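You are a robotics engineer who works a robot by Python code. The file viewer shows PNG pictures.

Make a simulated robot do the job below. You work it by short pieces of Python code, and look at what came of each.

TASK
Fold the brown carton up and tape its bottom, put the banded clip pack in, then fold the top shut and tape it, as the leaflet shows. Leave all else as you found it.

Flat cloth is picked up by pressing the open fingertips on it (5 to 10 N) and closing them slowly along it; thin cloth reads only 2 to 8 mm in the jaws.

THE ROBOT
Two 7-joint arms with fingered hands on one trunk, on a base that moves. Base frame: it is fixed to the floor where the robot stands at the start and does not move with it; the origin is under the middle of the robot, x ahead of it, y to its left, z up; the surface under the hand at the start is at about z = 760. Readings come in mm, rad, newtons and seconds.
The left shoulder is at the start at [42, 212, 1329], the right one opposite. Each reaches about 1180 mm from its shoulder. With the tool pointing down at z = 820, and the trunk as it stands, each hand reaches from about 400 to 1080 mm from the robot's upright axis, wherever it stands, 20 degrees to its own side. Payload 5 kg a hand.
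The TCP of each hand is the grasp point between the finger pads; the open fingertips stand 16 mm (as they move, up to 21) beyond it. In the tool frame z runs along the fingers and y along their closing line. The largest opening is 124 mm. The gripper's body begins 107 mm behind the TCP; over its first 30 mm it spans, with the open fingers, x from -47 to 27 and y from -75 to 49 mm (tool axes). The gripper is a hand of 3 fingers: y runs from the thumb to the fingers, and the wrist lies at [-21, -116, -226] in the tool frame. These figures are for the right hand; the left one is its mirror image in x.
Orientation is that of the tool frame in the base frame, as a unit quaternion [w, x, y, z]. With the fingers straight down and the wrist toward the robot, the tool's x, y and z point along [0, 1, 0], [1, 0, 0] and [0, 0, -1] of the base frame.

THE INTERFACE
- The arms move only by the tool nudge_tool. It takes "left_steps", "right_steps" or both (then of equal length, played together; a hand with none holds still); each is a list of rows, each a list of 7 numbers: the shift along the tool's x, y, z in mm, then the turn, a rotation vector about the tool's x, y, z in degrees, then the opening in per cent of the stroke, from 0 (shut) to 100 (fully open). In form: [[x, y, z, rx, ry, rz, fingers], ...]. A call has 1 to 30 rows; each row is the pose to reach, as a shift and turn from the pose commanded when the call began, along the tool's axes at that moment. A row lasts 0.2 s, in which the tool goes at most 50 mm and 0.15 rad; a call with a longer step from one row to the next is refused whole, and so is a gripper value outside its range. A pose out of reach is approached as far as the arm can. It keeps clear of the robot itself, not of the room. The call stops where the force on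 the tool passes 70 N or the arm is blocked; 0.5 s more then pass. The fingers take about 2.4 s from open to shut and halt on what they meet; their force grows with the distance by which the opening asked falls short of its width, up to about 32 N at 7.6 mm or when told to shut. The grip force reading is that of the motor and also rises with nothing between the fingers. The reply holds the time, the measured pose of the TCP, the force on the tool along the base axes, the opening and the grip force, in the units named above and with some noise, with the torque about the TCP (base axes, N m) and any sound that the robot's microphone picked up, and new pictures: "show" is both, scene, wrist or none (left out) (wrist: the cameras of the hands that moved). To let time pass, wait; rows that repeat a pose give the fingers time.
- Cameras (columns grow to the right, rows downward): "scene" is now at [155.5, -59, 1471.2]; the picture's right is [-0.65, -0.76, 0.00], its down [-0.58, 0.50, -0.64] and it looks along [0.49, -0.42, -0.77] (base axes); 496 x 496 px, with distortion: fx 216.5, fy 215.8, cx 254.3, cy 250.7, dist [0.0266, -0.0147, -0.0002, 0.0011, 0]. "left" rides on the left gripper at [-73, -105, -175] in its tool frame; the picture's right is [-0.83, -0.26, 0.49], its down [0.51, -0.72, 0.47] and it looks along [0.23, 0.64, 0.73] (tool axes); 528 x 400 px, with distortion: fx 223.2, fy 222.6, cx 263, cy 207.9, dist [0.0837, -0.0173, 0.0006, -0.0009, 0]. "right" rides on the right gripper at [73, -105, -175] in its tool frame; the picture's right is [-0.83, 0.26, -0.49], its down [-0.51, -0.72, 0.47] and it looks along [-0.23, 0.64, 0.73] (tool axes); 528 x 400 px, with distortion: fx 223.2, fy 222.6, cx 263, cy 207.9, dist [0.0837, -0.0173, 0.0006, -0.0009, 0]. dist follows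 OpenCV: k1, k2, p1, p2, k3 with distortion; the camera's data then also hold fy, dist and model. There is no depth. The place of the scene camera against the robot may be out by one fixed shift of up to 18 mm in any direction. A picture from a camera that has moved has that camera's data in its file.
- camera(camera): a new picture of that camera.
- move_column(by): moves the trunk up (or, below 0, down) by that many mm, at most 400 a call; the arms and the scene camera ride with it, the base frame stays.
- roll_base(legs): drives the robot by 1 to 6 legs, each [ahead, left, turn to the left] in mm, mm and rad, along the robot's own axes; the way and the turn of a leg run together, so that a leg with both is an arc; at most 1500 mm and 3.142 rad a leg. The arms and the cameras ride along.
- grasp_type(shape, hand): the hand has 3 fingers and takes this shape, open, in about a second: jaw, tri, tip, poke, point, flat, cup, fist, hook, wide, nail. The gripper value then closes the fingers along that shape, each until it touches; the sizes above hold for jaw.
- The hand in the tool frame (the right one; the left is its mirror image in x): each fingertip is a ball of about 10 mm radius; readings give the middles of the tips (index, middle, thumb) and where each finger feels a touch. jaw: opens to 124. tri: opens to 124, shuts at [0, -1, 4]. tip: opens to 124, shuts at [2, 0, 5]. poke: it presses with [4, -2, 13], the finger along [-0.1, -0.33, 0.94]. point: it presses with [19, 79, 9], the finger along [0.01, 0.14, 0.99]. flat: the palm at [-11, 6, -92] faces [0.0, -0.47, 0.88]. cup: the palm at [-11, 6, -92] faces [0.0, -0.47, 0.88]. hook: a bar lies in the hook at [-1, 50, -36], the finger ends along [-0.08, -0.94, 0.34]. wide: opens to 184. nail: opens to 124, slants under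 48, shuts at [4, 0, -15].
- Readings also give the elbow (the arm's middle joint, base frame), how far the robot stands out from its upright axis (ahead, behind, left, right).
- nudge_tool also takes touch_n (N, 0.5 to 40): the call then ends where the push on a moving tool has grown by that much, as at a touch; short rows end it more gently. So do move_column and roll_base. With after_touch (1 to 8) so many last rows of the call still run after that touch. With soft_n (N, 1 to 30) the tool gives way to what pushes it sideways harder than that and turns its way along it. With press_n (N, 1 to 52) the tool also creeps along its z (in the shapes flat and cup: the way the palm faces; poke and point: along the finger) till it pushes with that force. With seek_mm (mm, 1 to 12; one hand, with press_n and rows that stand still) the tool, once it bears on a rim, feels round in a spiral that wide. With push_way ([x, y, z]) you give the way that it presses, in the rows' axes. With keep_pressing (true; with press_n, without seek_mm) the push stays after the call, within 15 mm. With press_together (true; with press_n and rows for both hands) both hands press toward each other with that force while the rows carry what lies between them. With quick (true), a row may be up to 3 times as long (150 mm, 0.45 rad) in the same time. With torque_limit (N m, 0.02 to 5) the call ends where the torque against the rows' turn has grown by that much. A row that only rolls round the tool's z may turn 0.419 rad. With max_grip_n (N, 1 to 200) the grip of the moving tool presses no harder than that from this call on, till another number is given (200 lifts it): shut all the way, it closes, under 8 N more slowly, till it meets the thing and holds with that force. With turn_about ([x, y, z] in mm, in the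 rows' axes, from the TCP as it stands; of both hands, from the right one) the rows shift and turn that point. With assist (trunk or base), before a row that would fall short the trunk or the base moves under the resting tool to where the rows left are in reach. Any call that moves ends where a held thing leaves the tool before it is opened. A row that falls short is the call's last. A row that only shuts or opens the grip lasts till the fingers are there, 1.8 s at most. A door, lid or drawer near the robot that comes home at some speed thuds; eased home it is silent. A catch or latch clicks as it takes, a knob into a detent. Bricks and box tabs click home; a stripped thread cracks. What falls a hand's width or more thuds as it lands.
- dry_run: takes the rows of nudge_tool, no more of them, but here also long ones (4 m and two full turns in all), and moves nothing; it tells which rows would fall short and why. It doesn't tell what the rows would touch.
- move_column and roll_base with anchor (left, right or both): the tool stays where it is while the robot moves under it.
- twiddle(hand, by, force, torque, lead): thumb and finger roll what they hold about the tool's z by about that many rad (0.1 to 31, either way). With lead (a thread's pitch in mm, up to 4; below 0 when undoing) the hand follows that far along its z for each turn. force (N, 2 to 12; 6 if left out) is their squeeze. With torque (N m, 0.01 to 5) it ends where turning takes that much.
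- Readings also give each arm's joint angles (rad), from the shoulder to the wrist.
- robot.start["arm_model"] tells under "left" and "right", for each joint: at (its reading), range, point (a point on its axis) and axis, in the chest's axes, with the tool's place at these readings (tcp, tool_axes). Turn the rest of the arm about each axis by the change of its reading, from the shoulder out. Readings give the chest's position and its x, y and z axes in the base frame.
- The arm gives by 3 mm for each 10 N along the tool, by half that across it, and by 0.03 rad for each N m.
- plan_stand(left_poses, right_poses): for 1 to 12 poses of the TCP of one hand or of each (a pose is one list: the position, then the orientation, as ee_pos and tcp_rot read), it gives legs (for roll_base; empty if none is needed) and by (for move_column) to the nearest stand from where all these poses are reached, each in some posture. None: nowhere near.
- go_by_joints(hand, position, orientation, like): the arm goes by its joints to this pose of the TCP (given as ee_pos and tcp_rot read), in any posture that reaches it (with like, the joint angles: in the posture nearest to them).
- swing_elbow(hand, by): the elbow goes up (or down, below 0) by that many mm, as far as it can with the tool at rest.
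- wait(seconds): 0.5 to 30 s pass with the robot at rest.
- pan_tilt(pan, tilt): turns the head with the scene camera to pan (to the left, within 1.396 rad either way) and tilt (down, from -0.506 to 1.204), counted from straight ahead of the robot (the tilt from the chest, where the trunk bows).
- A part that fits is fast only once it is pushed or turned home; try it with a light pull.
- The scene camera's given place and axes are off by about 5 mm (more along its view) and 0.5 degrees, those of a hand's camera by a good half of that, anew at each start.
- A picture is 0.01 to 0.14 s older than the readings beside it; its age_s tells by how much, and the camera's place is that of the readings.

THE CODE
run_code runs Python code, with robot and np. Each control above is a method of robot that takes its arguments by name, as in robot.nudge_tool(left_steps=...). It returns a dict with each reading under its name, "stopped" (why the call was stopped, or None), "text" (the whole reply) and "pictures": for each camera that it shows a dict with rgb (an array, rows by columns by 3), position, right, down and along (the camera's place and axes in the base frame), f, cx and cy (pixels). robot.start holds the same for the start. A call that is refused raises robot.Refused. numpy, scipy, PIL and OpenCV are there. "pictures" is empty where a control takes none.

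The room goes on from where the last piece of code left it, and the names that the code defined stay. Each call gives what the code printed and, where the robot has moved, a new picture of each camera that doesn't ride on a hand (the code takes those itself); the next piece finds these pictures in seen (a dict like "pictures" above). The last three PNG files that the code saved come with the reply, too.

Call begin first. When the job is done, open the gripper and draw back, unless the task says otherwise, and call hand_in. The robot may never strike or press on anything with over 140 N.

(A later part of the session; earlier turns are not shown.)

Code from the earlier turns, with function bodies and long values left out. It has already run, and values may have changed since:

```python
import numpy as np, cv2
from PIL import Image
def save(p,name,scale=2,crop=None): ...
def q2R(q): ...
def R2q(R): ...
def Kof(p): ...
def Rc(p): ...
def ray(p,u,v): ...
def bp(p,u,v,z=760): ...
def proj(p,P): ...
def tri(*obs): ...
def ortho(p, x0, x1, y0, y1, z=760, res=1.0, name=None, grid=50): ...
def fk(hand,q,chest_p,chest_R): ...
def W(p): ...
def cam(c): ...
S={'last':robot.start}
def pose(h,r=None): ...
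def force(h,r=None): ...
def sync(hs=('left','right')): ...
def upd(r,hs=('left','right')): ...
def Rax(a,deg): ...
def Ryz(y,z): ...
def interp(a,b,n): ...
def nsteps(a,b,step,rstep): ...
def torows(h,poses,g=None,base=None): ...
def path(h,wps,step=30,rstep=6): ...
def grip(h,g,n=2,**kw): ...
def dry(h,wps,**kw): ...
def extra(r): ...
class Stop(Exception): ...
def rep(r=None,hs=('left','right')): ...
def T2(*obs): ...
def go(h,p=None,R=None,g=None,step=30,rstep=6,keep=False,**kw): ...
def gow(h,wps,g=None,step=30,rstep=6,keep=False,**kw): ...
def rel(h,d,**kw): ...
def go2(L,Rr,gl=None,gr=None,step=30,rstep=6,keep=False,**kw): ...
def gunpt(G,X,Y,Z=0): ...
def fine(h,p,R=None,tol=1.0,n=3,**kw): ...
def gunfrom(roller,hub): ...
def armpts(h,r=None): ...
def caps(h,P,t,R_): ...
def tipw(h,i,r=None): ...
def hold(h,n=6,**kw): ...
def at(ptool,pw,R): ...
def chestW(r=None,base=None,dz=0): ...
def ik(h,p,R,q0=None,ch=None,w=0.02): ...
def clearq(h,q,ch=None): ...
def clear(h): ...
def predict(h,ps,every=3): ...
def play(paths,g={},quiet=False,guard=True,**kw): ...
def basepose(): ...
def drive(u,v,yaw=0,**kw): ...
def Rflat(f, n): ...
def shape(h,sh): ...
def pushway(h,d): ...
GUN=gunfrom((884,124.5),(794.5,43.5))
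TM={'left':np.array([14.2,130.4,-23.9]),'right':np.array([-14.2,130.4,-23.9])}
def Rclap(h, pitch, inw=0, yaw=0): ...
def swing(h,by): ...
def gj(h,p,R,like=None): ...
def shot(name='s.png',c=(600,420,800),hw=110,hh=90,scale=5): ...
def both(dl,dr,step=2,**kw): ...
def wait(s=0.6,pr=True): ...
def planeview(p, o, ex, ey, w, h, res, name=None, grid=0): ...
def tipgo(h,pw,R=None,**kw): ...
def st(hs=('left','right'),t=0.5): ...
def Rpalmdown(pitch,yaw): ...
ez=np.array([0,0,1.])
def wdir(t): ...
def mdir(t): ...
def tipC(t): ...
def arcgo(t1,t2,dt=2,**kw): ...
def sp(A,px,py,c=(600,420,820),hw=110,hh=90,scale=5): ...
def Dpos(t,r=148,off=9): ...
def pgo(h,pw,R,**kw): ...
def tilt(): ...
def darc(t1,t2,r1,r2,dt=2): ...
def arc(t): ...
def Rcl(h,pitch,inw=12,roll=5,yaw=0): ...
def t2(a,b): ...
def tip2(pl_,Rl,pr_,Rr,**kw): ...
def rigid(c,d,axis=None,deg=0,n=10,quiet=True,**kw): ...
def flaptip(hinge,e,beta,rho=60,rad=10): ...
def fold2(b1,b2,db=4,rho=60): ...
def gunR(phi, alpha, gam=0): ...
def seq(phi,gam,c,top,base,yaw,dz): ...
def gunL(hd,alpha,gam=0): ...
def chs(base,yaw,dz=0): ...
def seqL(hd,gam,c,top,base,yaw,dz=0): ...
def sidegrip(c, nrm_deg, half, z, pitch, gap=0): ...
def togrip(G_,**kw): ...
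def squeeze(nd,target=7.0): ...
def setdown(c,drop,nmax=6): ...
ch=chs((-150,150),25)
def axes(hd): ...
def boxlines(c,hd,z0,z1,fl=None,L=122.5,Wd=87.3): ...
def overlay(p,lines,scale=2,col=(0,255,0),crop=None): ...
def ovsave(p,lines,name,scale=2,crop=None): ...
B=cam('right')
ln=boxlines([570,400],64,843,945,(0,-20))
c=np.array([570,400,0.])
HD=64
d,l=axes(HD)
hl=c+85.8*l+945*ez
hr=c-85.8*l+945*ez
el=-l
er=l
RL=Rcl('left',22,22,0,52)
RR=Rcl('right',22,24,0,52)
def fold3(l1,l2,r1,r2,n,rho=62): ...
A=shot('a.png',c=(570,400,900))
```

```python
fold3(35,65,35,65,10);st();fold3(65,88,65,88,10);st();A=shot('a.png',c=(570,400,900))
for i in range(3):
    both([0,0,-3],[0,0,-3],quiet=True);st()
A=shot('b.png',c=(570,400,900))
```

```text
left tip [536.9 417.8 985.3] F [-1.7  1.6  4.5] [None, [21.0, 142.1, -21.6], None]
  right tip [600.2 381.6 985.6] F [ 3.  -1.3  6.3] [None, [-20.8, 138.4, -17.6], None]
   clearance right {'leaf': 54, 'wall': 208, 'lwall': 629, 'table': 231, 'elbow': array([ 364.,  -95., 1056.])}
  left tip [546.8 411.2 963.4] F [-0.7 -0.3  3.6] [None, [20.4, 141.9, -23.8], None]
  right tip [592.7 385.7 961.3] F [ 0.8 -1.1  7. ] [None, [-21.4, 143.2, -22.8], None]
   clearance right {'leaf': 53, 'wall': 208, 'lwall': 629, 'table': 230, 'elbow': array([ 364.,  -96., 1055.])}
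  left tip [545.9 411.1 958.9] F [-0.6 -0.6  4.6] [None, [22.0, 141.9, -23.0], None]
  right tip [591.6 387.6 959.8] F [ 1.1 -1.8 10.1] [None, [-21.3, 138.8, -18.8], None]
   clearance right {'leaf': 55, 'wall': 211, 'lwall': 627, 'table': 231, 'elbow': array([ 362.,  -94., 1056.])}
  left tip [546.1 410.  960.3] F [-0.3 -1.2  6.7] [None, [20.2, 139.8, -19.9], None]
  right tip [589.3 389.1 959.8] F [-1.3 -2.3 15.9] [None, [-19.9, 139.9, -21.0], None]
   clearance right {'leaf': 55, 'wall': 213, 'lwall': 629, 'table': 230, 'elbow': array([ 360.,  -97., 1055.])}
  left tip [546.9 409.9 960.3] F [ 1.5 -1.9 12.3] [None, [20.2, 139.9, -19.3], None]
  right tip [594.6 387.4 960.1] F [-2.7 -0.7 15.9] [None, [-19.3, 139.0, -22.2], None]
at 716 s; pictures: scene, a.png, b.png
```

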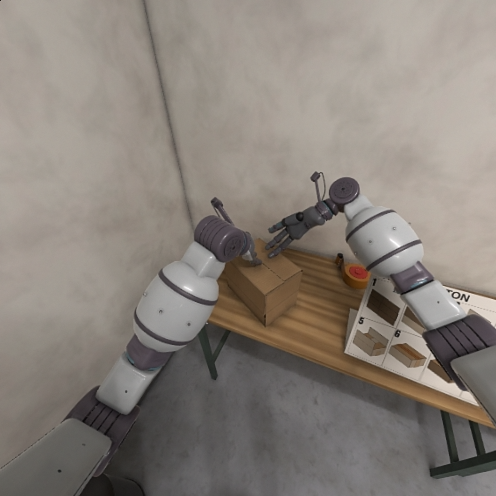

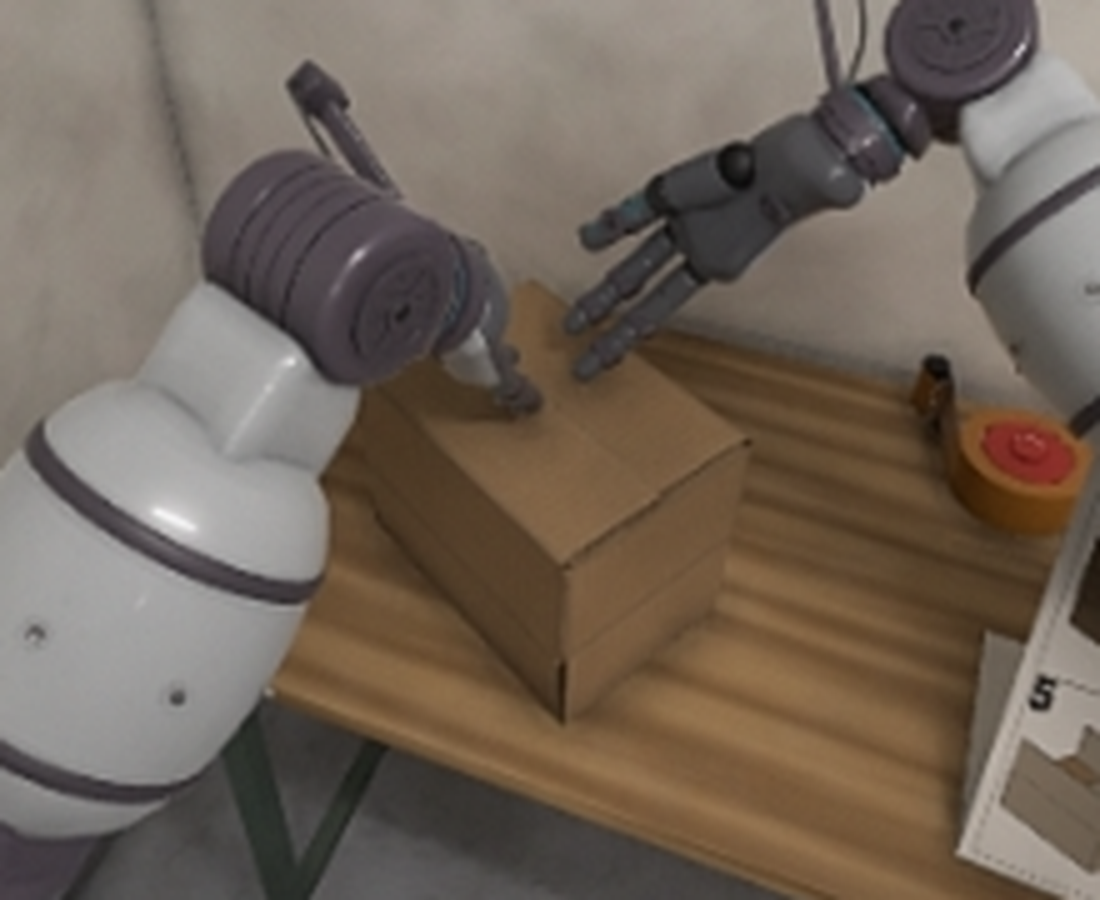

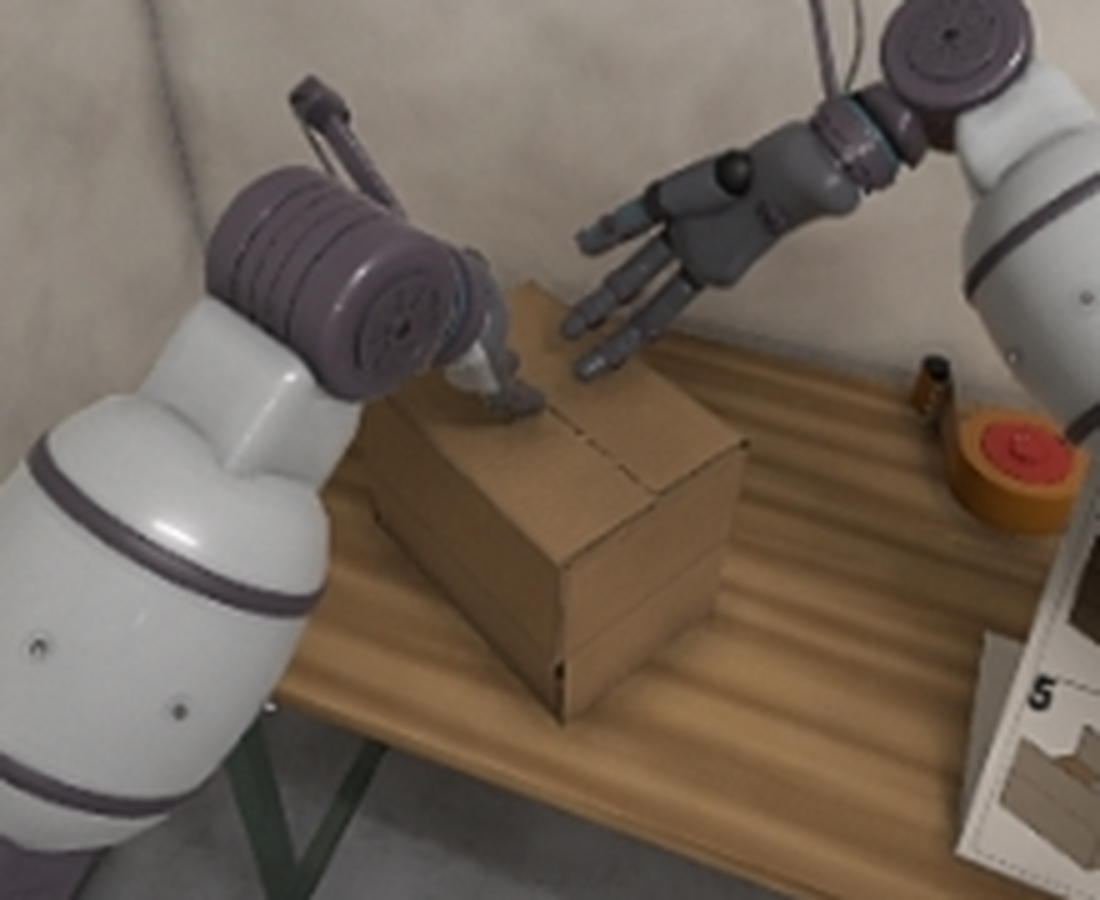

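```python
both([0,0,5],[0,0,7],quiet=True);st(t=15)
sync()
fold3(86,45,86,45,12);st()
both(50*l+40*ez,-50*l+40*ez,step=15,quiet=True)
A=cam('left');B=cam('right');ln=boxlines([570,400],64,843,945,(55,55))
ovsave(A,ln,'a.png',3,(130,50,430,330));ovsave(B,ln,'b.png',3,(100,50,400,330));As=shot('c.png',c=(570,400,900))
```

```text
clearance right {'leaf': 55, 'wall': 210, 'lwall': 626, 'table': 231, 'elbow': array([ 362.,  -92., 1056.])}
  left tip [547.3 412.1 958.9] F [ 0.4 -1.2  8.3] [None, [20.6, 141.9, -22.9], None]
  right tip [588.  389.5 962. ] F [-2.  -1.3  7.2] [None, [-21.4, 141.5, -23.8], None]
  left tip [525.3 421.7 992.4] F [-0.9  0.4  0.2] None
  right tip [618.6 376.8 989.5] F [ 0.5 -0.   0.2] None
at 738 s; pictures: scene, a.png, b.png, c.png
```

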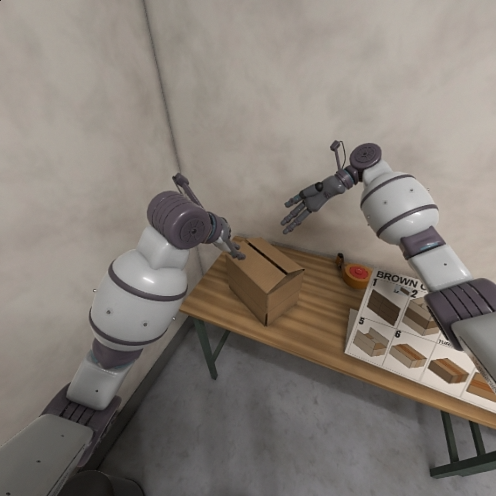

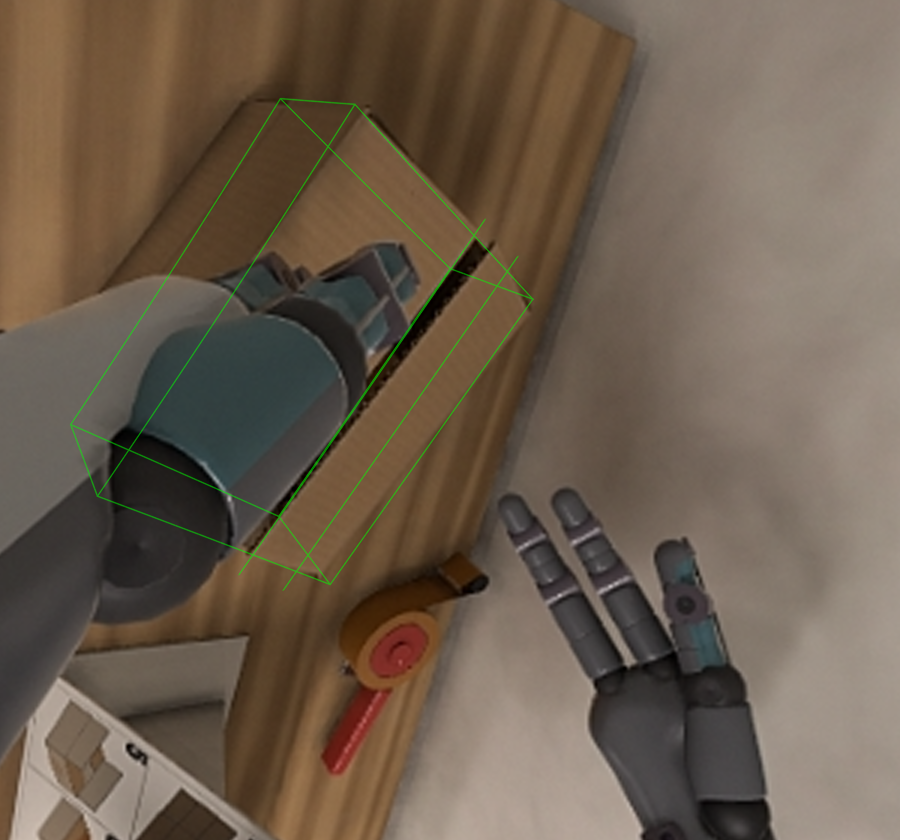

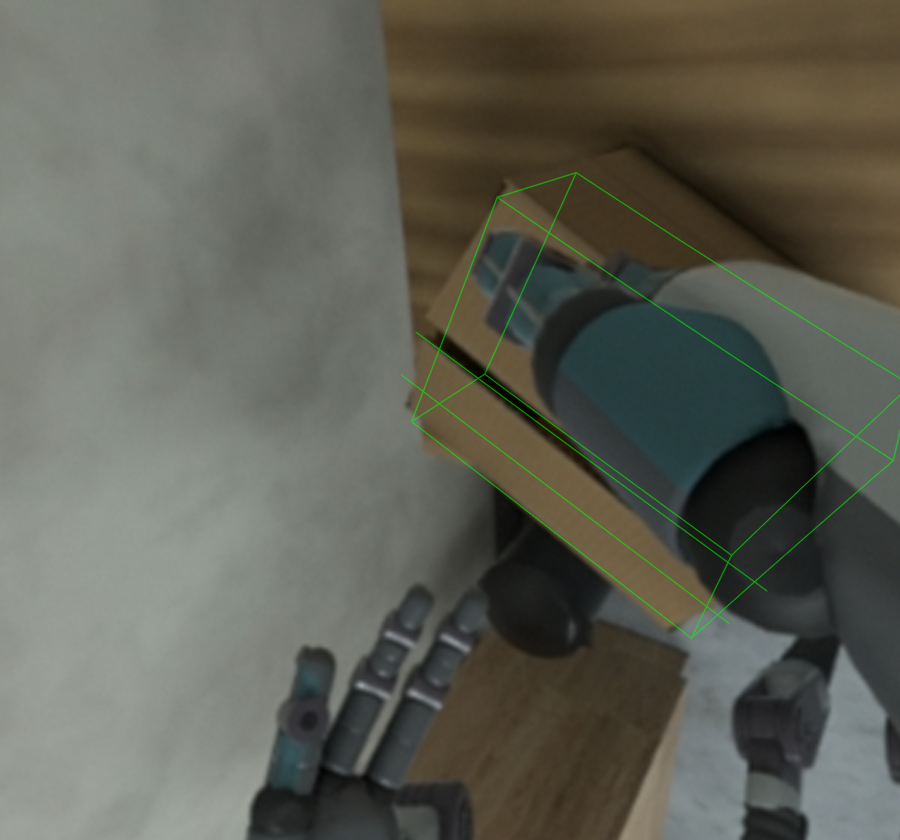

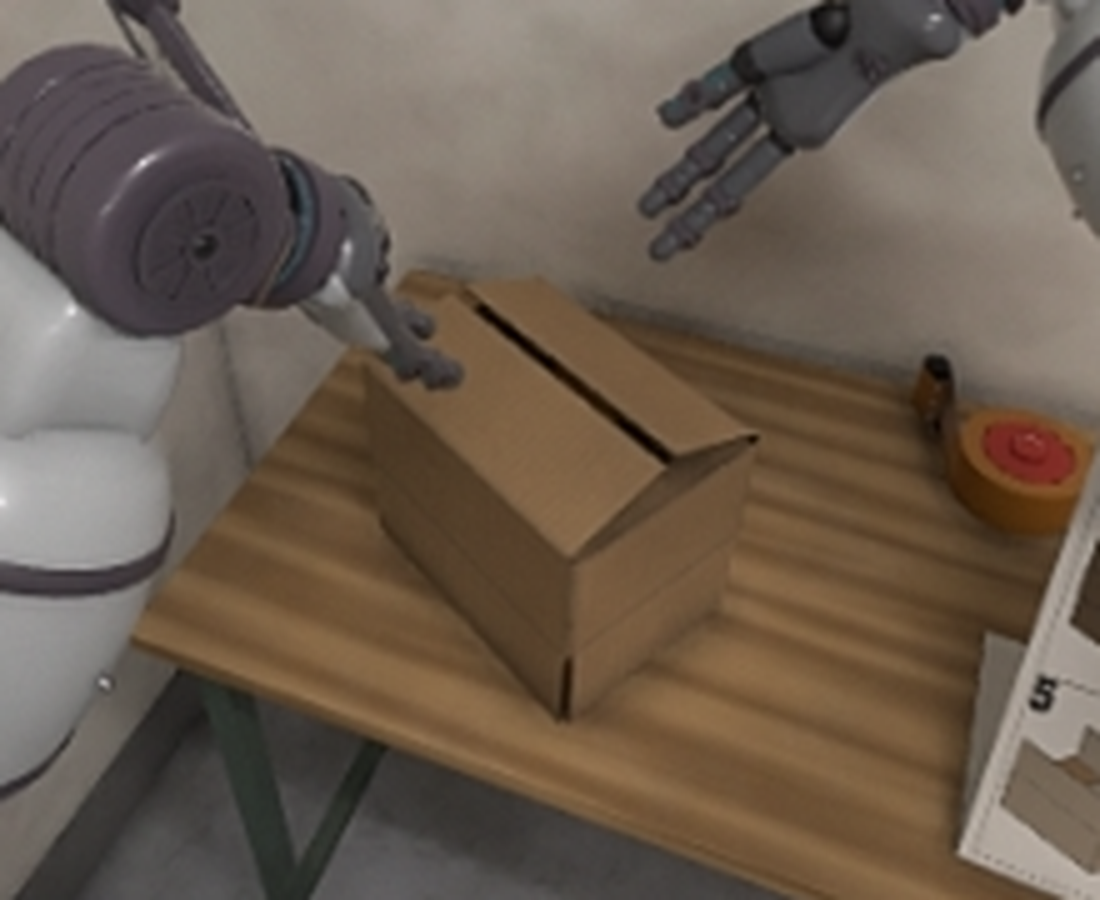

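```python
c=np.array([570,400,896.])
G_=sidegrip(c,154,87.3,896,15,25)
for h in G_:
    q,e,ea=ik(h,*G_[h]);print(h,round(e,1),q.round(2),clearq(h,q))
togrip(sidegrip(c,154,87.3,1000,15,35),step=15);print(clear('left'),clear('right'))
```

```text
left 0.0 [ 0.74  0.26 -0.56  2.06  0.43 -1.57  2.86] {'leaf': 366, 'wall': 486, 'lwall': 348, 'table': 247, 'elbow': array([-36., 552., 920.])}
right 0.0 [ 1.27  0.48 -0.68  1.08  1.51 -1.8   1.13] {'leaf': 40, 'wall': 125, 'lwall': 627, 'table': 247, 'elbow': array([ 401.,  -52., 1108.])}
L p [ 491.2  400.4 1104.6] y [-0.12  0.38 -0.92] z [ 0.86 -0.42 -0.29] F [0.3 1.  0.2] T [-0.02  0.05 -0.02] w 118.9 g 0.1 q [ 0.89  0.25 -0.52  2.13  0.54 -1.78  2.92]
R p [ 618.9  335.2 1106.5] y [ 0.38  0.14 -0.92] z [-0.86  0.42 -0.29] F [-1.3  0.6  0. ] T [ 0.01 -0.02 -0.01] w 0.0 g 0.1 q [ 1.42  0.53 -0.77  1.11  1.66 -1.84  1.22]
{'leaf': 405, 'wall': 494, 'lwall': 327, 'table': 351, 'elbow': array([ 21., 573., 958.])} {'leaf': 115, 'wall': 115, 'lwall': 630, 'table': 345, 'elbow': array([ 427.,  -64., 1170.])}
at 739 s; pictures: scene
```

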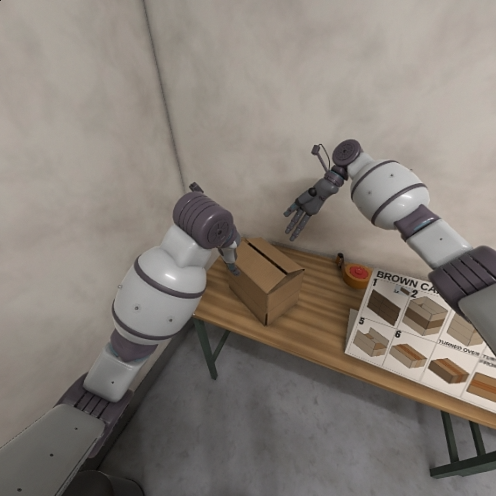

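```python
togrip(sidegrip(c,154,87.3,940,15,28),step=12,quiet=True);print(clear('right'))
togrip(sidegrip(c,154,87.3,900,15,22),step=10,quiet=True);print(clear('right'))
togrip(sidegrip(c,154,87.3,900,15,5),step=5,quiet=True)
n=squeeze(154)
rigid(c,[0,0,14],n=4);c=c+[0,0,14]
rigid(c,[0,20,0],'z',-13,n=8);c=c+[0,20,0];print(clear('right'))
rigid(c,[0,10,0],'z',-13,n=8);c=c+[0,10,0];st();print(clear('right'))
c=setdown(c,11)
n=Rax('z',-26)@n
both(22*n,-22*n,step=4,quiet=True);both([0,0,170],[0,0,170],step=20,quiet=True)
A=cam('left');B=cam('right');ln=boxlines(c,38,843,945,(68,68))
ovsave(A,ln,'a.png',3,(130,50,430,330));ovsave(B,ln,'b.png',3,(100,50,400,330))
```

```text
{'leaf': 74, 'wall': 123, 'lwall': 627, 'table': 291, 'elbow': array([ 415.,  -67., 1141.])}
   clearance right {'leaf': 49, 'wall': 128, 'lwall': 624, 'table': 252, 'elbow': array([ 408.,  -65., 1125.])}
{'leaf': 49, 'wall': 128, 'lwall': 624, 'table': 252, 'elbow': array([ 408.,  -65., 1125.])}
   clearance right {'leaf': 50, 'wall': 142, 'lwall': 617, 'table': 252, 'elbow': array([ 406.,  -72., 1122.])}
   clearance right {'leaf': 49, 'wall': 146, 'lwall': 616, 'table': 251, 'elbow': array([ 405.,  -73., 1120.])}
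   clearance right {'leaf': 50, 'wall': 149, 'lwall': 614, 'table': 253, 'elbow': array([ 404.,  -74., 1119.])}
   clearance right {'leaf': 51, 'wall': 153, 'lwall': 614, 'table': 254, 'elbow': array([ 404.,  -77., 1118.])}
  left tip [478.7 431.7 889.5] F [-6.4  3.1  0.3] [[-17.1, 117.0, -23.1], [13.6, 127.8, -17.3], None]
  right tip [650.5 345.1 889.2] F [ 6.4 -3.8 -0.3] [[16.1, 117.4, -22.7], [-14.2, 129.2, -15.1], None]
   clearance right {'leaf': 59, 'wall': 153, 'lwall': 614, 'table': 267, 'elbow': array([ 406.,  -78., 1123.])}
   clearance right {'leaf': 58, 'wall': 198, 'lwall': 624, 'table': 266, 'elbow': array([ 389., -109., 1101.])}
{'leaf': 58, 'wall': 198, 'lwall': 624, 'table': 266, 'elbow': array([ 389., -109., 1101.])}
  left tip [500.2 496.3 900.5] F [-5.7  7.1 -0.9] [[-17.3, 115.6, -22.9], [15.5, 128.0, -16.3], None]
  right tip [618.7 346.4 902.4] F [ 5.6 -6.  -0.3] [[17.3, 117.6, -24.3], [-14.6, 128.9, -16.4], None]
{'leaf': 65, 'wall': 231, 'lwall': 633, 'table': 259, 'elbow': array([ 373., -138., 1084.])}
   clearance right {'leaf': 57, 'wall': 231, 'lwall': 635, 'table': 254, 'elbow': array([ 372., -143., 1083.])}
  z 899.0 fz -1.7
   clearance right {'leaf': 57, 'wall': 232, 'lwall': 634, 'table': 253, 'elbow': array([ 372., -142., 1082.])}
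  z 897.0 fz -0.4
   clearance right {'leaf': 59, 'wall': 234, 'lwall': 634, 'table': 252, 'elbow': array([ 370., -142., 1083.])}
  z 895.0 fz 4.3
   clearance right {'leaf': 51, 'wall': 219, 'lwall': 647, 'table': 251, 'elbow': array([ 369., -145., 1084.])}
at 764 s; pictures: scene, a.png, b.png
```

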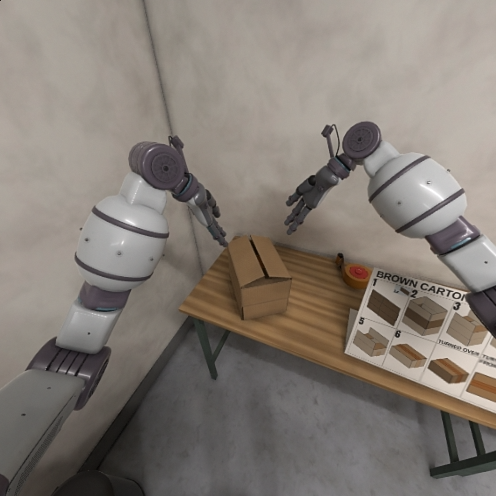

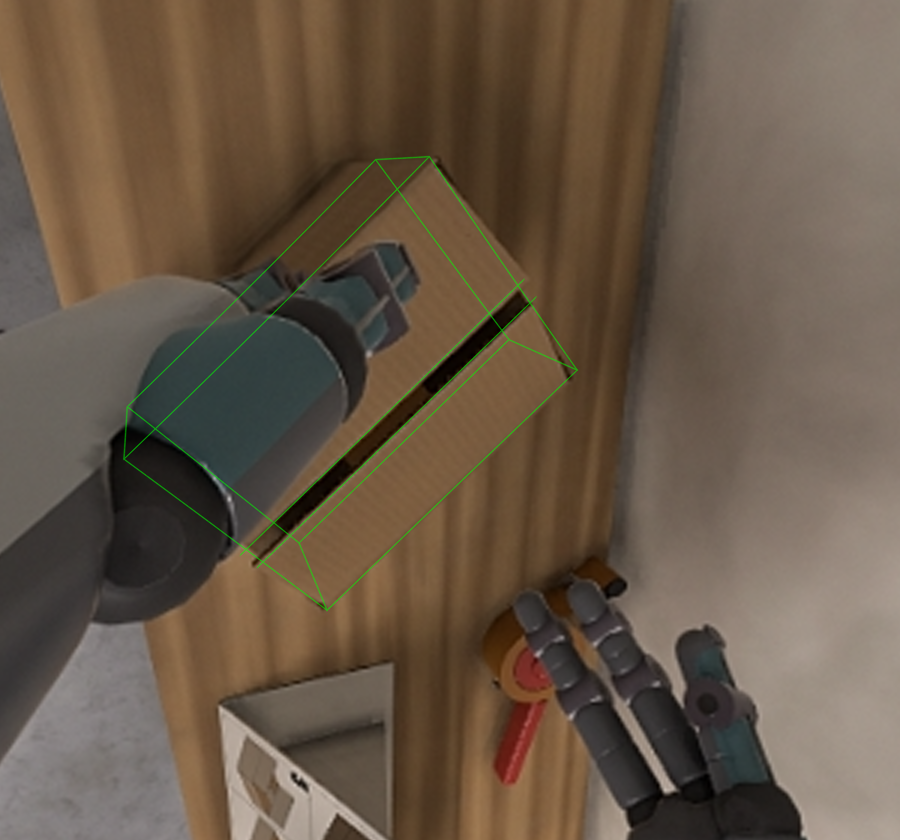

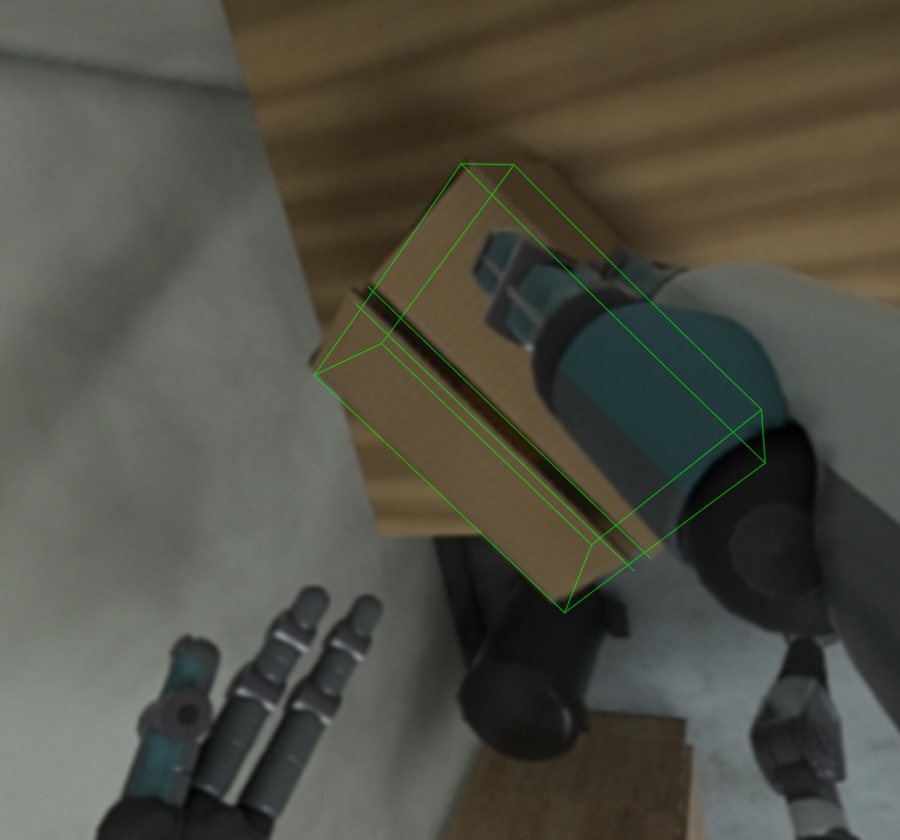

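```python
BC=np.array([570,430.]);HD=38;TOP=947
for base,yaw in(((-200,200),0),((-200,170),15),((-150,150),24)):
  for gam in(0,25):
   for top in(947,862):
    o=seqL(38,gam,BC,top,base,yaw-24)
    print(base,yaw,gam,top,'err',round(max(x[0] for x in o),1),'lw',min(x[2] for x in o),'q6',round(max(x[4] for x in o),2),'q4',round(min(x[5] for x in o),2),round(max(x[5] for x in o),2),o[1][6].round(1),o[6][6].round(1))
r=go('right',[560,100,1300],Rcl('right',50,15,0,20))
shape('right','jaw')
r=go('right',[520,-120,1330],Rax('z',40)@Ryz([0.7,0,0.7],[0.7,0,-0.7]));print(clear('right'))
r=go('left',[560,430,1150],Rax('z',0)@Ryz([0.9,0,0.4],[0.4,0,-0.9]));print(clear('left'))
shape('left','jaw');
```

```text
(-200, 200) 0 0 947 err 0.0 lw 229 q6 1.4 q4 1.32 2.39 [ 0.1 -0.   0.   2.2  0.6 -0.6  1. ] [ 0.9  0.2  0.4  1.3  0.7 -1.3  1.6]
(-200, 200) 0 0 862 err 0.0 lw 229 q6 1.27 q4 1.2 2.27 [ 0.   0.  -0.   2.   0.8 -0.3  0.9] [ 0.9  0.2  0.4  1.2  0.8 -1.2  1.5]
(-200, 200) 0 25 947 err 0.0 lw 248 q6 1.04 q4 1.38 2.3 [ 0.1  0.3 -0.1  2.1  0.8 -0.1  0.7] [ 0.8  0.2  0.3  1.4  0.9 -1.   1.3]
(-200, 200) 0 25 862 err 0.0 lw 245 q6 0.86 q4 1.24 2.16 [ 0.1  0.4 -0.3  1.9  0.9  0.2  0.7] [ 0.7  0.3  0.2  1.2  1.  -0.8  1.2]
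(-200, 170) 15 0 947 err 0.0 lw 229 q6 1.31 q4 1.06 2.27 [ 0.2  0.  -0.2  2.1  0.7 -0.6  1. ] [ 1.1  0.   0.2  1.1  0.8 -1.2  1.5]
(-200, 170) 15 0 862 err 0.0 lw 229 q6 1.19 q4 0.91 2.15 [ 0.2  0.1 -0.2  1.9  0.9 -0.4  0.8] [ 1.   0.1  0.1  0.9  0.9 -1.1  1.4]
(-200, 170) 15 25 947 err 0.0 lw 248 q6 1.08 q4 1.13 2.18 [ 0.2  0.1 -0.2  2.   1.4 -0.4  0. ] [ 1.  -0.   0.2  1.1  0.8 -1.   1.1]
(-200, 170) 15 25 862 err 0.0 lw 245 q6 0.78 q4 0.97 2.05 [ 0.4  0.5 -0.7  1.8  0.9  0.3  0.8] [ 1.   0.2 -0.1  1.   1.2 -0.7  1. ]
(-150, 150) 24 0 947 err 0.0 lw 229 q6 1.33 q4 1.08 2.3 [ 0.2  0.1 -0.3  2.1  0.8 -0.6  1. ] [ 1.1 -0.   0.   1.1  0.8 -1.3  1.5]
(-150, 150) 24 0 862 err 0.0 lw 229 q6 1.21 q4 0.93 2.18 [ 0.2  0.1 -0.3  2.   1.  -0.4  0.7] [ 1.   0.   0.   0.9  0.9 -1.1  1.4]
(-150, 150) 24 25 947 err 0.0 lw 248 q6 1.11 q4 1.15 2.21 [ 0.2  0.  -0.2  2.   1.4 -0.5 -0. ] [ 1.  -0.1  0.1  1.2  0.8 -1.   1.1]
(-150, 150) 24 25 862 err 0.0 lw 248 q6 1.0 q4 0.99 2.08 [ 0.1 -0.1 -0.2  1.8  1.7 -0.6 -0.4] [ 1.  -0.1  0.1  1.   0.9 -0.9  0.9]
R p [ 559.7   99.  1297.8] y [ 0.78  0.04 -0.63] z [-0.17  0.98 -0.14] F [-0.5  0.5  0.4] T [ 0.01 -0.01  0.01] w 118.8 g 0.0 q [ 0.46  1.24  0.19  2.07  1.74 -1.02  1.76]
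R p [ 521.6 -118.9 1330.5] y [0.54 0.46 0.71] z [ 0.54  0.45 -0.71] F [-0.8 -0.2 -0.2] T [ 0.01 -0.02 -0.03] w 118.7 g 0.1 q [ 0.17  0.86  1.    2.24  1.49 -1.15 -0.12]
{'leaf': 314, 'wall': 428, 'lwall': 923, 'table': 591, 'elbow': array([ 118., -379., 1043.])}
L p [ 559.3  431.2 1153.4] y [0.91 0.   0.4 ] z [ 0.4  -0.   -0.91] F [-0.5  0.8  0. ] T [-0.05 -0.03 -0.04] w 118.9 g 0.0 q [ 1.4   0.58 -1.04  1.98  0.53 -1.19  0.83]
{'leaf': 411, 'wall': 386, 'lwall': 167, 'table': 450, 'elbow': array([  56.,  733., 1159.])}
at 778 s; pictures: scene
```

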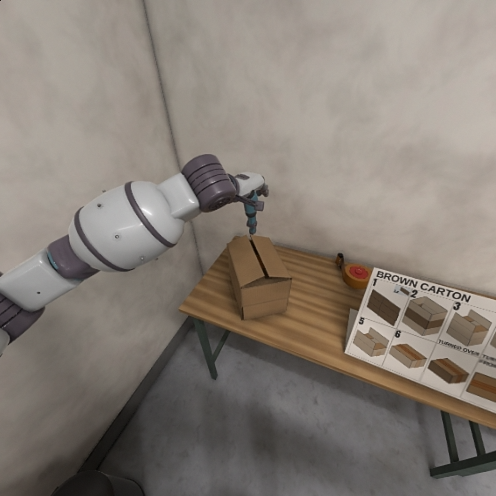

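```python
def boxpts(c,hd,top):
    d,l=axes(hd);return np.array([np.r_[c[:2],0]+a*d+b*l+(top+(35*(1-abs(b)/87) if GABLE else 0))*ez for a in np.linspace(-122,122,9) for b in np.linspace(-87,87,7)])
GABLE=True
def boxclear(h,q=None):
    q=S['last'][h+'_joint angles'] if q is None else q
    P,A_,t,R_=fk(h,q,*chestW());pts,rad=caps(h,P,t,R_);bp_=boxpts(BC,HD,TOP)
    return round((np.linalg.norm(pts[:,None]-bp_[None],axis=2).min(1)-rad).min())
r=robot.roll_base(legs=[[0,0,float(-basepose()[1])]]);upd(r);print(basepose(),r['stopped'])
r=drive(-49,152,0);rep()
r=robot.pan_tilt(pan=0.3,tilt=0.8)
pg=gunpt(GUN,103.6,61.7);Rg=Rax('z',-25)@Ryz(-GUN['Y'],[0,0,-1]);pg=pg-Rg[:,0]*2
r=go('left',[770,160,1100],Rg);print(clear('left'),boxclear('left'))
r=go('left',[770,160,950],Rg,step=20);print(clear('left'),boxclear('left'))
A=cam('left');ortho(A,680,920,-160,200,812,0.35,'b.png',50)
```

```text
(array([-150.66 ,  154.676]), np.float64(0.017278254451427277)) None
base [-47. 148.] 1.2 None ['stops so far: 6, the hardest at 83 N']
L p [ 713.1  122.2 1152.7] y [ 0.84 -0.36  0.4 ] z [ 0.37 -0.15 -0.91] F [ 0.2  0.4 -0.1] T [0.01 0.   0.03] w 121.2 g 0.1 q [ 1.41  0.57 -1.05  1.97  0.53 -1.19  0.83]
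R p [ 458.1 -367.  1332.6] y [0.68 0.21 0.71] z [ 0.68  0.2  -0.71] F [ 0.  -0.1  0.5] T [-0.03  0.01 -0.03] w 118.7 g 0.2 q [ 0.17  0.86  1.    2.24  1.49 -1.15 -0.12]
L p [ 771.   163.1 1099.5] y [ 0.74 -0.67  0.01] z [ 0.   -0.01 -1.  ] F [-0.2 -0.  -0.7] T [ 0.03 -0.02  0.  ] w 121.2 g 0.1 q [ 1.55  0.5  -1.1   1.52  1.17 -1.22  0.16]
{'leaf': 234, 'wall': 118, 'lwall': 330, 'table': 386, 'elbow': array([ 406.,  570., 1211.])} 209
L p [769.9 159.3 952. ] y [ 0.74 -0.67 -0.01] z [-0.  0. -1.] F [0.7 0.1 0.2] T [-0.01  0.02 -0.01] w 121.2 g 0.1 q [ 1.4   0.49 -1.17  1.46  1.06 -1.04  0.13]
{'leaf': 138, 'wall': 118, 'lwall': 337, 'table': 267, 'elbow': array([ 385.,  563., 1146.])} 108
at 786 s; pictures: scene, b.png
```

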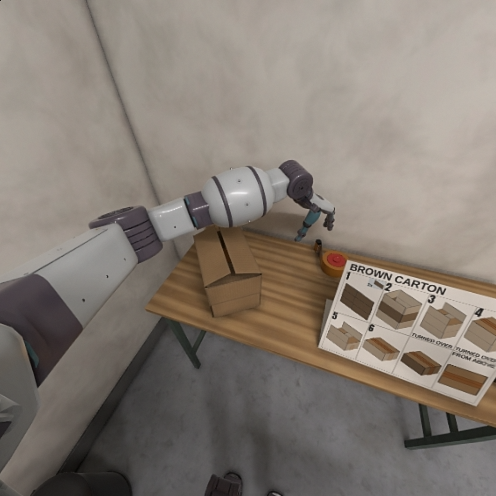

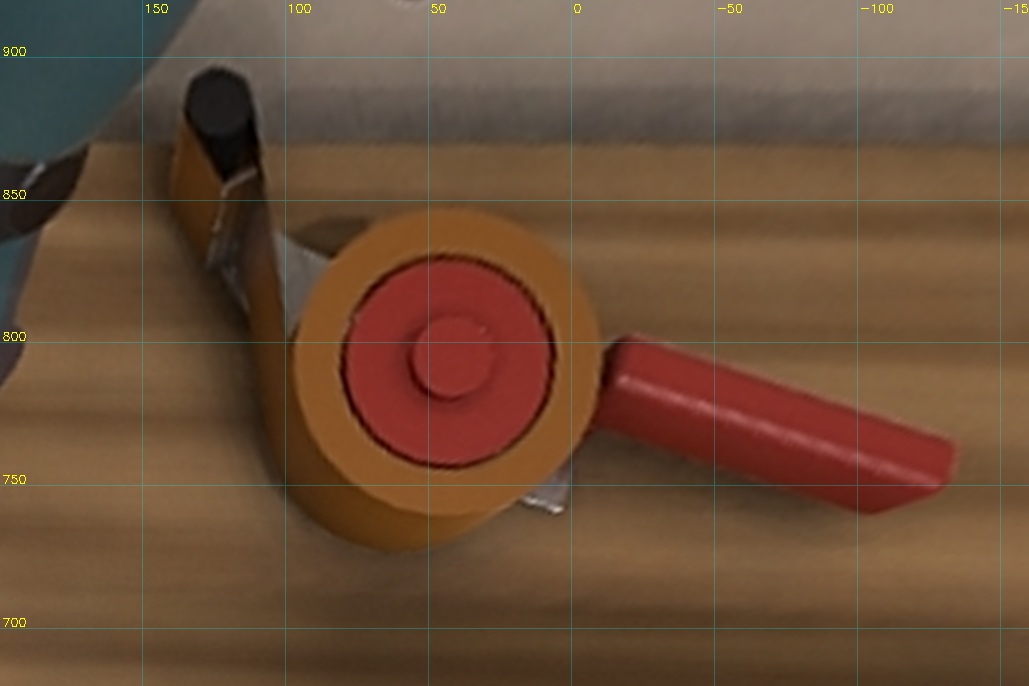

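```python
GUN=gunfrom((884,123),(793.3,43.3));print(GUN)
pg=gunpt(GUN,103.6,61.7);Rg=Rax('z',-25)@Ryz(-GUN['Y'],[0,0,-1]);pg=pg-Rg[:,0]*2
r=go('left',pg+[0,0,100],Rg,step=20);print(boxclear('left'))
fine('left',pg+[0,0,55],Rg);print(boxclear('left'))
q,e,ea=ik('left',pg+[0,0,8],Rg);print('pred',boxclear('left',q))
if boxclear('left',q)>8:
    r=go('left',pg+[0,0,9],Rg,step=8,touch_n=4);print(boxclear('left'))
    r=grip('left',0,n=4);r=wait(1.0);print(r['left_fingertips'])
    PG=pose('left');A0=cam('left');save(A0,'a.png')
```

```text
{'o': array([883.879, 122.894, 785.   ]), 'X': array([-0.308, -0.952,  0.   ]), 'Y': array([-0.952,  0.308,  0.   ])}
L p [791.6  42.3 884.4] y [ 0.73 -0.68  0.  ] z [ 0.  0. -1.] F [-0.1 -0.6  0. ] T [-0.02 -0.01  0.02] w 121.2 g 0.0 q [ 1.38  0.25 -1.23  1.23  0.96 -0.95  0.15]
   clearance left {'leaf': 49, 'wall': 98, 'lwall': 447, 'table': 199, 'elbow': array([ 411.,  453., 1118.])}
76
   clearance left {'leaf': 47, 'wall': 97, 'lwall': 455, 'table': 153, 'elbow': array([ 405.,  445., 1102.])}
   clearance left {'leaf': 50, 'wall': 93, 'lwall': 457, 'table': 155, 'elbow': array([ 407.,  443., 1104.])}
   clearance left {'leaf': 48, 'wall': 95, 'lwall': 456, 'table': 156, 'elbow': array([ 406.,  444., 1104.])}
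L p [791.8  41.5 840.3] y [ 0.73 -0.68  0.  ] z [ 0. -0. -1.] F [0.2 0.8 0.3] T [-0.01 -0.01 -0.03] w 121.2 g 0.1 q [ 1.34  0.23 -1.25  1.16  0.96 -0.88  0.12]
55
pred 29
L p [792.9  42.7 797.5] y [ 0.73 -0.68 -0.  ] z [-0.  0. -1.] F [-1.2  0.4  2.4] T [ 0.09  0.11 -0.01] w 122.5 g 0.0 q [ 1.3   0.2  -1.25  1.09  0.95 -0.83  0.08]
  >> left_touch: [-, -, [-1.8, -55.9, -17.0]]
31
L p [792.3  41.2 795.7] y [ 0.73 -0.68  0.  ] z [ 0.  0. -1.] F [-0.   1.7  2.2] T [-0.02  0.01 -0.06] w 99.6 g 31.7 q [ 1.3   0.2  -1.25  1.09  0.94 -0.83  0.08]
  >> left_touch: [[-7.7, 50.4, 5.5], [15.2, 49.7, 5.4], [-1.1, -55.3, -17.5]]
L p [792.3  41.2 795.7] y [ 0.73 -0.68  0.  ] z [ 0.  0. -1.] F [-0.8  1.3  1.6] T [ 0.   -0.01 -0.04] w 99.5 g 32.2 q [ 1.3   0.2  -1.25  1.09  0.95 -0.83  0.08]
R p [ 458.9 -365.4 1331.3] y [0.68 0.21 0.71] z [ 0.68  0.2  -0.71] F [-1.2  0.8  0.2] T [ 0.01  0.   -0.02] w 118.7 g 0.1 q [ 0.17  0.86  1.    2.24  1.49 -1.15 -0.12]
  >> left_touch: [[-8.3, 50.2, 4.9], [14.8, 50.1, 5.2], [-1.5, -55.7, -17.8]]
[[-8.1, 55.7, 4.5], [16.1, 56.4, 4.9], [-0.6, -64.2, 4.3]]
at 795 s; pictures: scene, a.png
```

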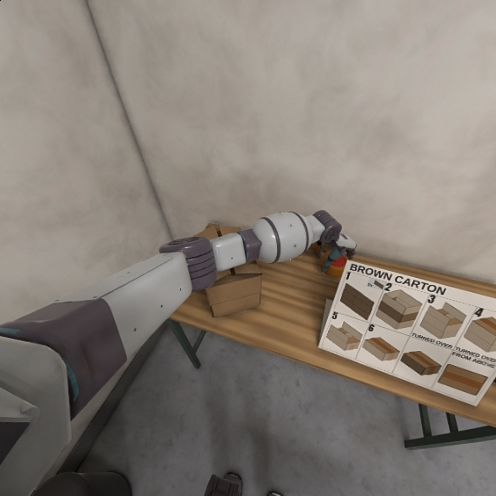

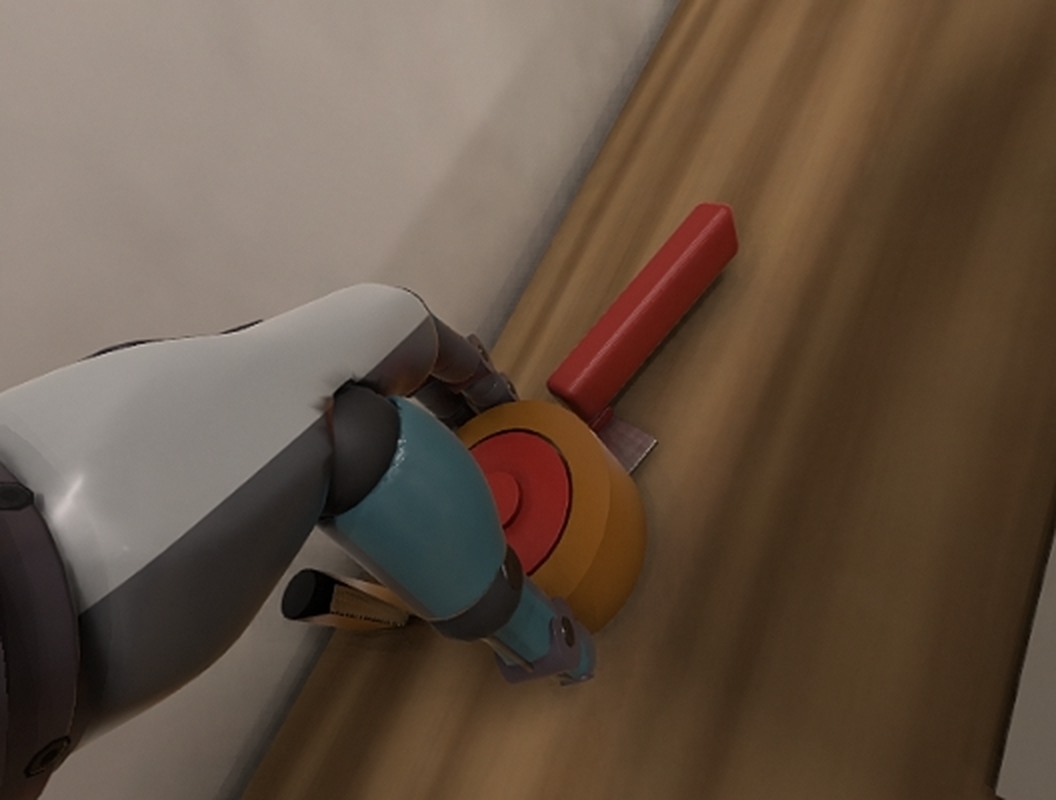

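```python
def circ(c,X,Y,r,n=24): 
    P=[c+r*(np.cos(t)*X+np.sin(t)*Y) for t in np.linspace(0,2*np.pi,n+1)];return list(zip(P[:-1],P[1:]))
def gunlines(G):
    o,X,Y=G['o'],G['X'],G['Y'];Z=np.cross(X,Y);P=lambda x,y,z:o+x*X+y*Y+z*Z
    ln=circ(P(0,0,-25),X,Y,11.5,12)+circ(P(0,0,25),X,Y,11.5,12)+circ(P(103.6,61.7,-25),X,Y,53.3)+circ(P(103.6,61.7,-25),X,Y,37)
    ln+=[(P(11.9,25,-24),P(11.9,25,24))]
    hs=[P(163,27,-17),P(291,27,-17),P(291,49,-17),P(163,49,-17)];ln+=[(hs[i],hs[(i+1)%4]) for i in range(4)]
    return ln
print(bp(A0,299.5/2,594.5/2,812.5))
GUN['o'][2]=787.5
ovsave(A0,gunlines(GUN),'a.png',3,(110,80,400,360))
def inhand(G,h='left'):
    p,R=pose(h);return dict(o=R.T@(G['o']-p),X=R.T@G['X'],Y=R.T@G['Y'])
def gunnow(h='left'):
    p,R=pose(h);return dict(o=p+R@IH['o'],X=R@IH['X'],Y=R@IH['Y'])
IH=inhand(GUN);print(IH)
r=rel('left',[-10,0,60],step=10)
r=go('left',[760,200,1000],Rg,step=20);print(boxclear('left'))
A1=cam('left');ovsave(A1,gunlines(gunnow()),'b.png',3,(110,80,400,360))
```

```text
[883.845 126.145 812.5  ]
{'o': array([122.177,  11.901,   8.439]), 'X': array([-0.908,  0.419, -0.001]), 'Y': array([-0.419, -0.908, -0.001])}
L p [781.   40.3 853.5] y [ 0.73 -0.68 -0.  ] z [-0. -0. -1.] F [-0.2  0.2 -3.7] T [ 0.04 -0.01 -0.01] w 99.6 g 32.1 q [ 1.35  0.25 -1.24  1.22  0.94 -0.92  0.16]
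  >> left_touch: [[-9.0, 49.2, 4.0], [13.3, 50.1, 4.9], [-0.6, -56.1, -18.2]]
   clearance left {'leaf': 37, 'wall': 105, 'lwall': 446, 'table': 169, 'elbow': array([ 406.,  454., 1105.])}
L p [ 761.9  200.6 1001.2] y [ 0.73 -0.68 -0.  ] z [-0.  0. -1.] F [ 0.9 -0.  -4. ] T [ 0.03 -0.01  0.  ] w 99.4 g 32.3 q [ 1.44  0.57 -1.14  1.54  1.14 -1.09  0.1 ]
  >> left_touch: [[-8.0, 48.9, 5.0], [15.3, 50.4, 4.7], [-0.7, -56.1, -17.0]]
146
at 800 s; pictures: scene, a.png, b.png
```

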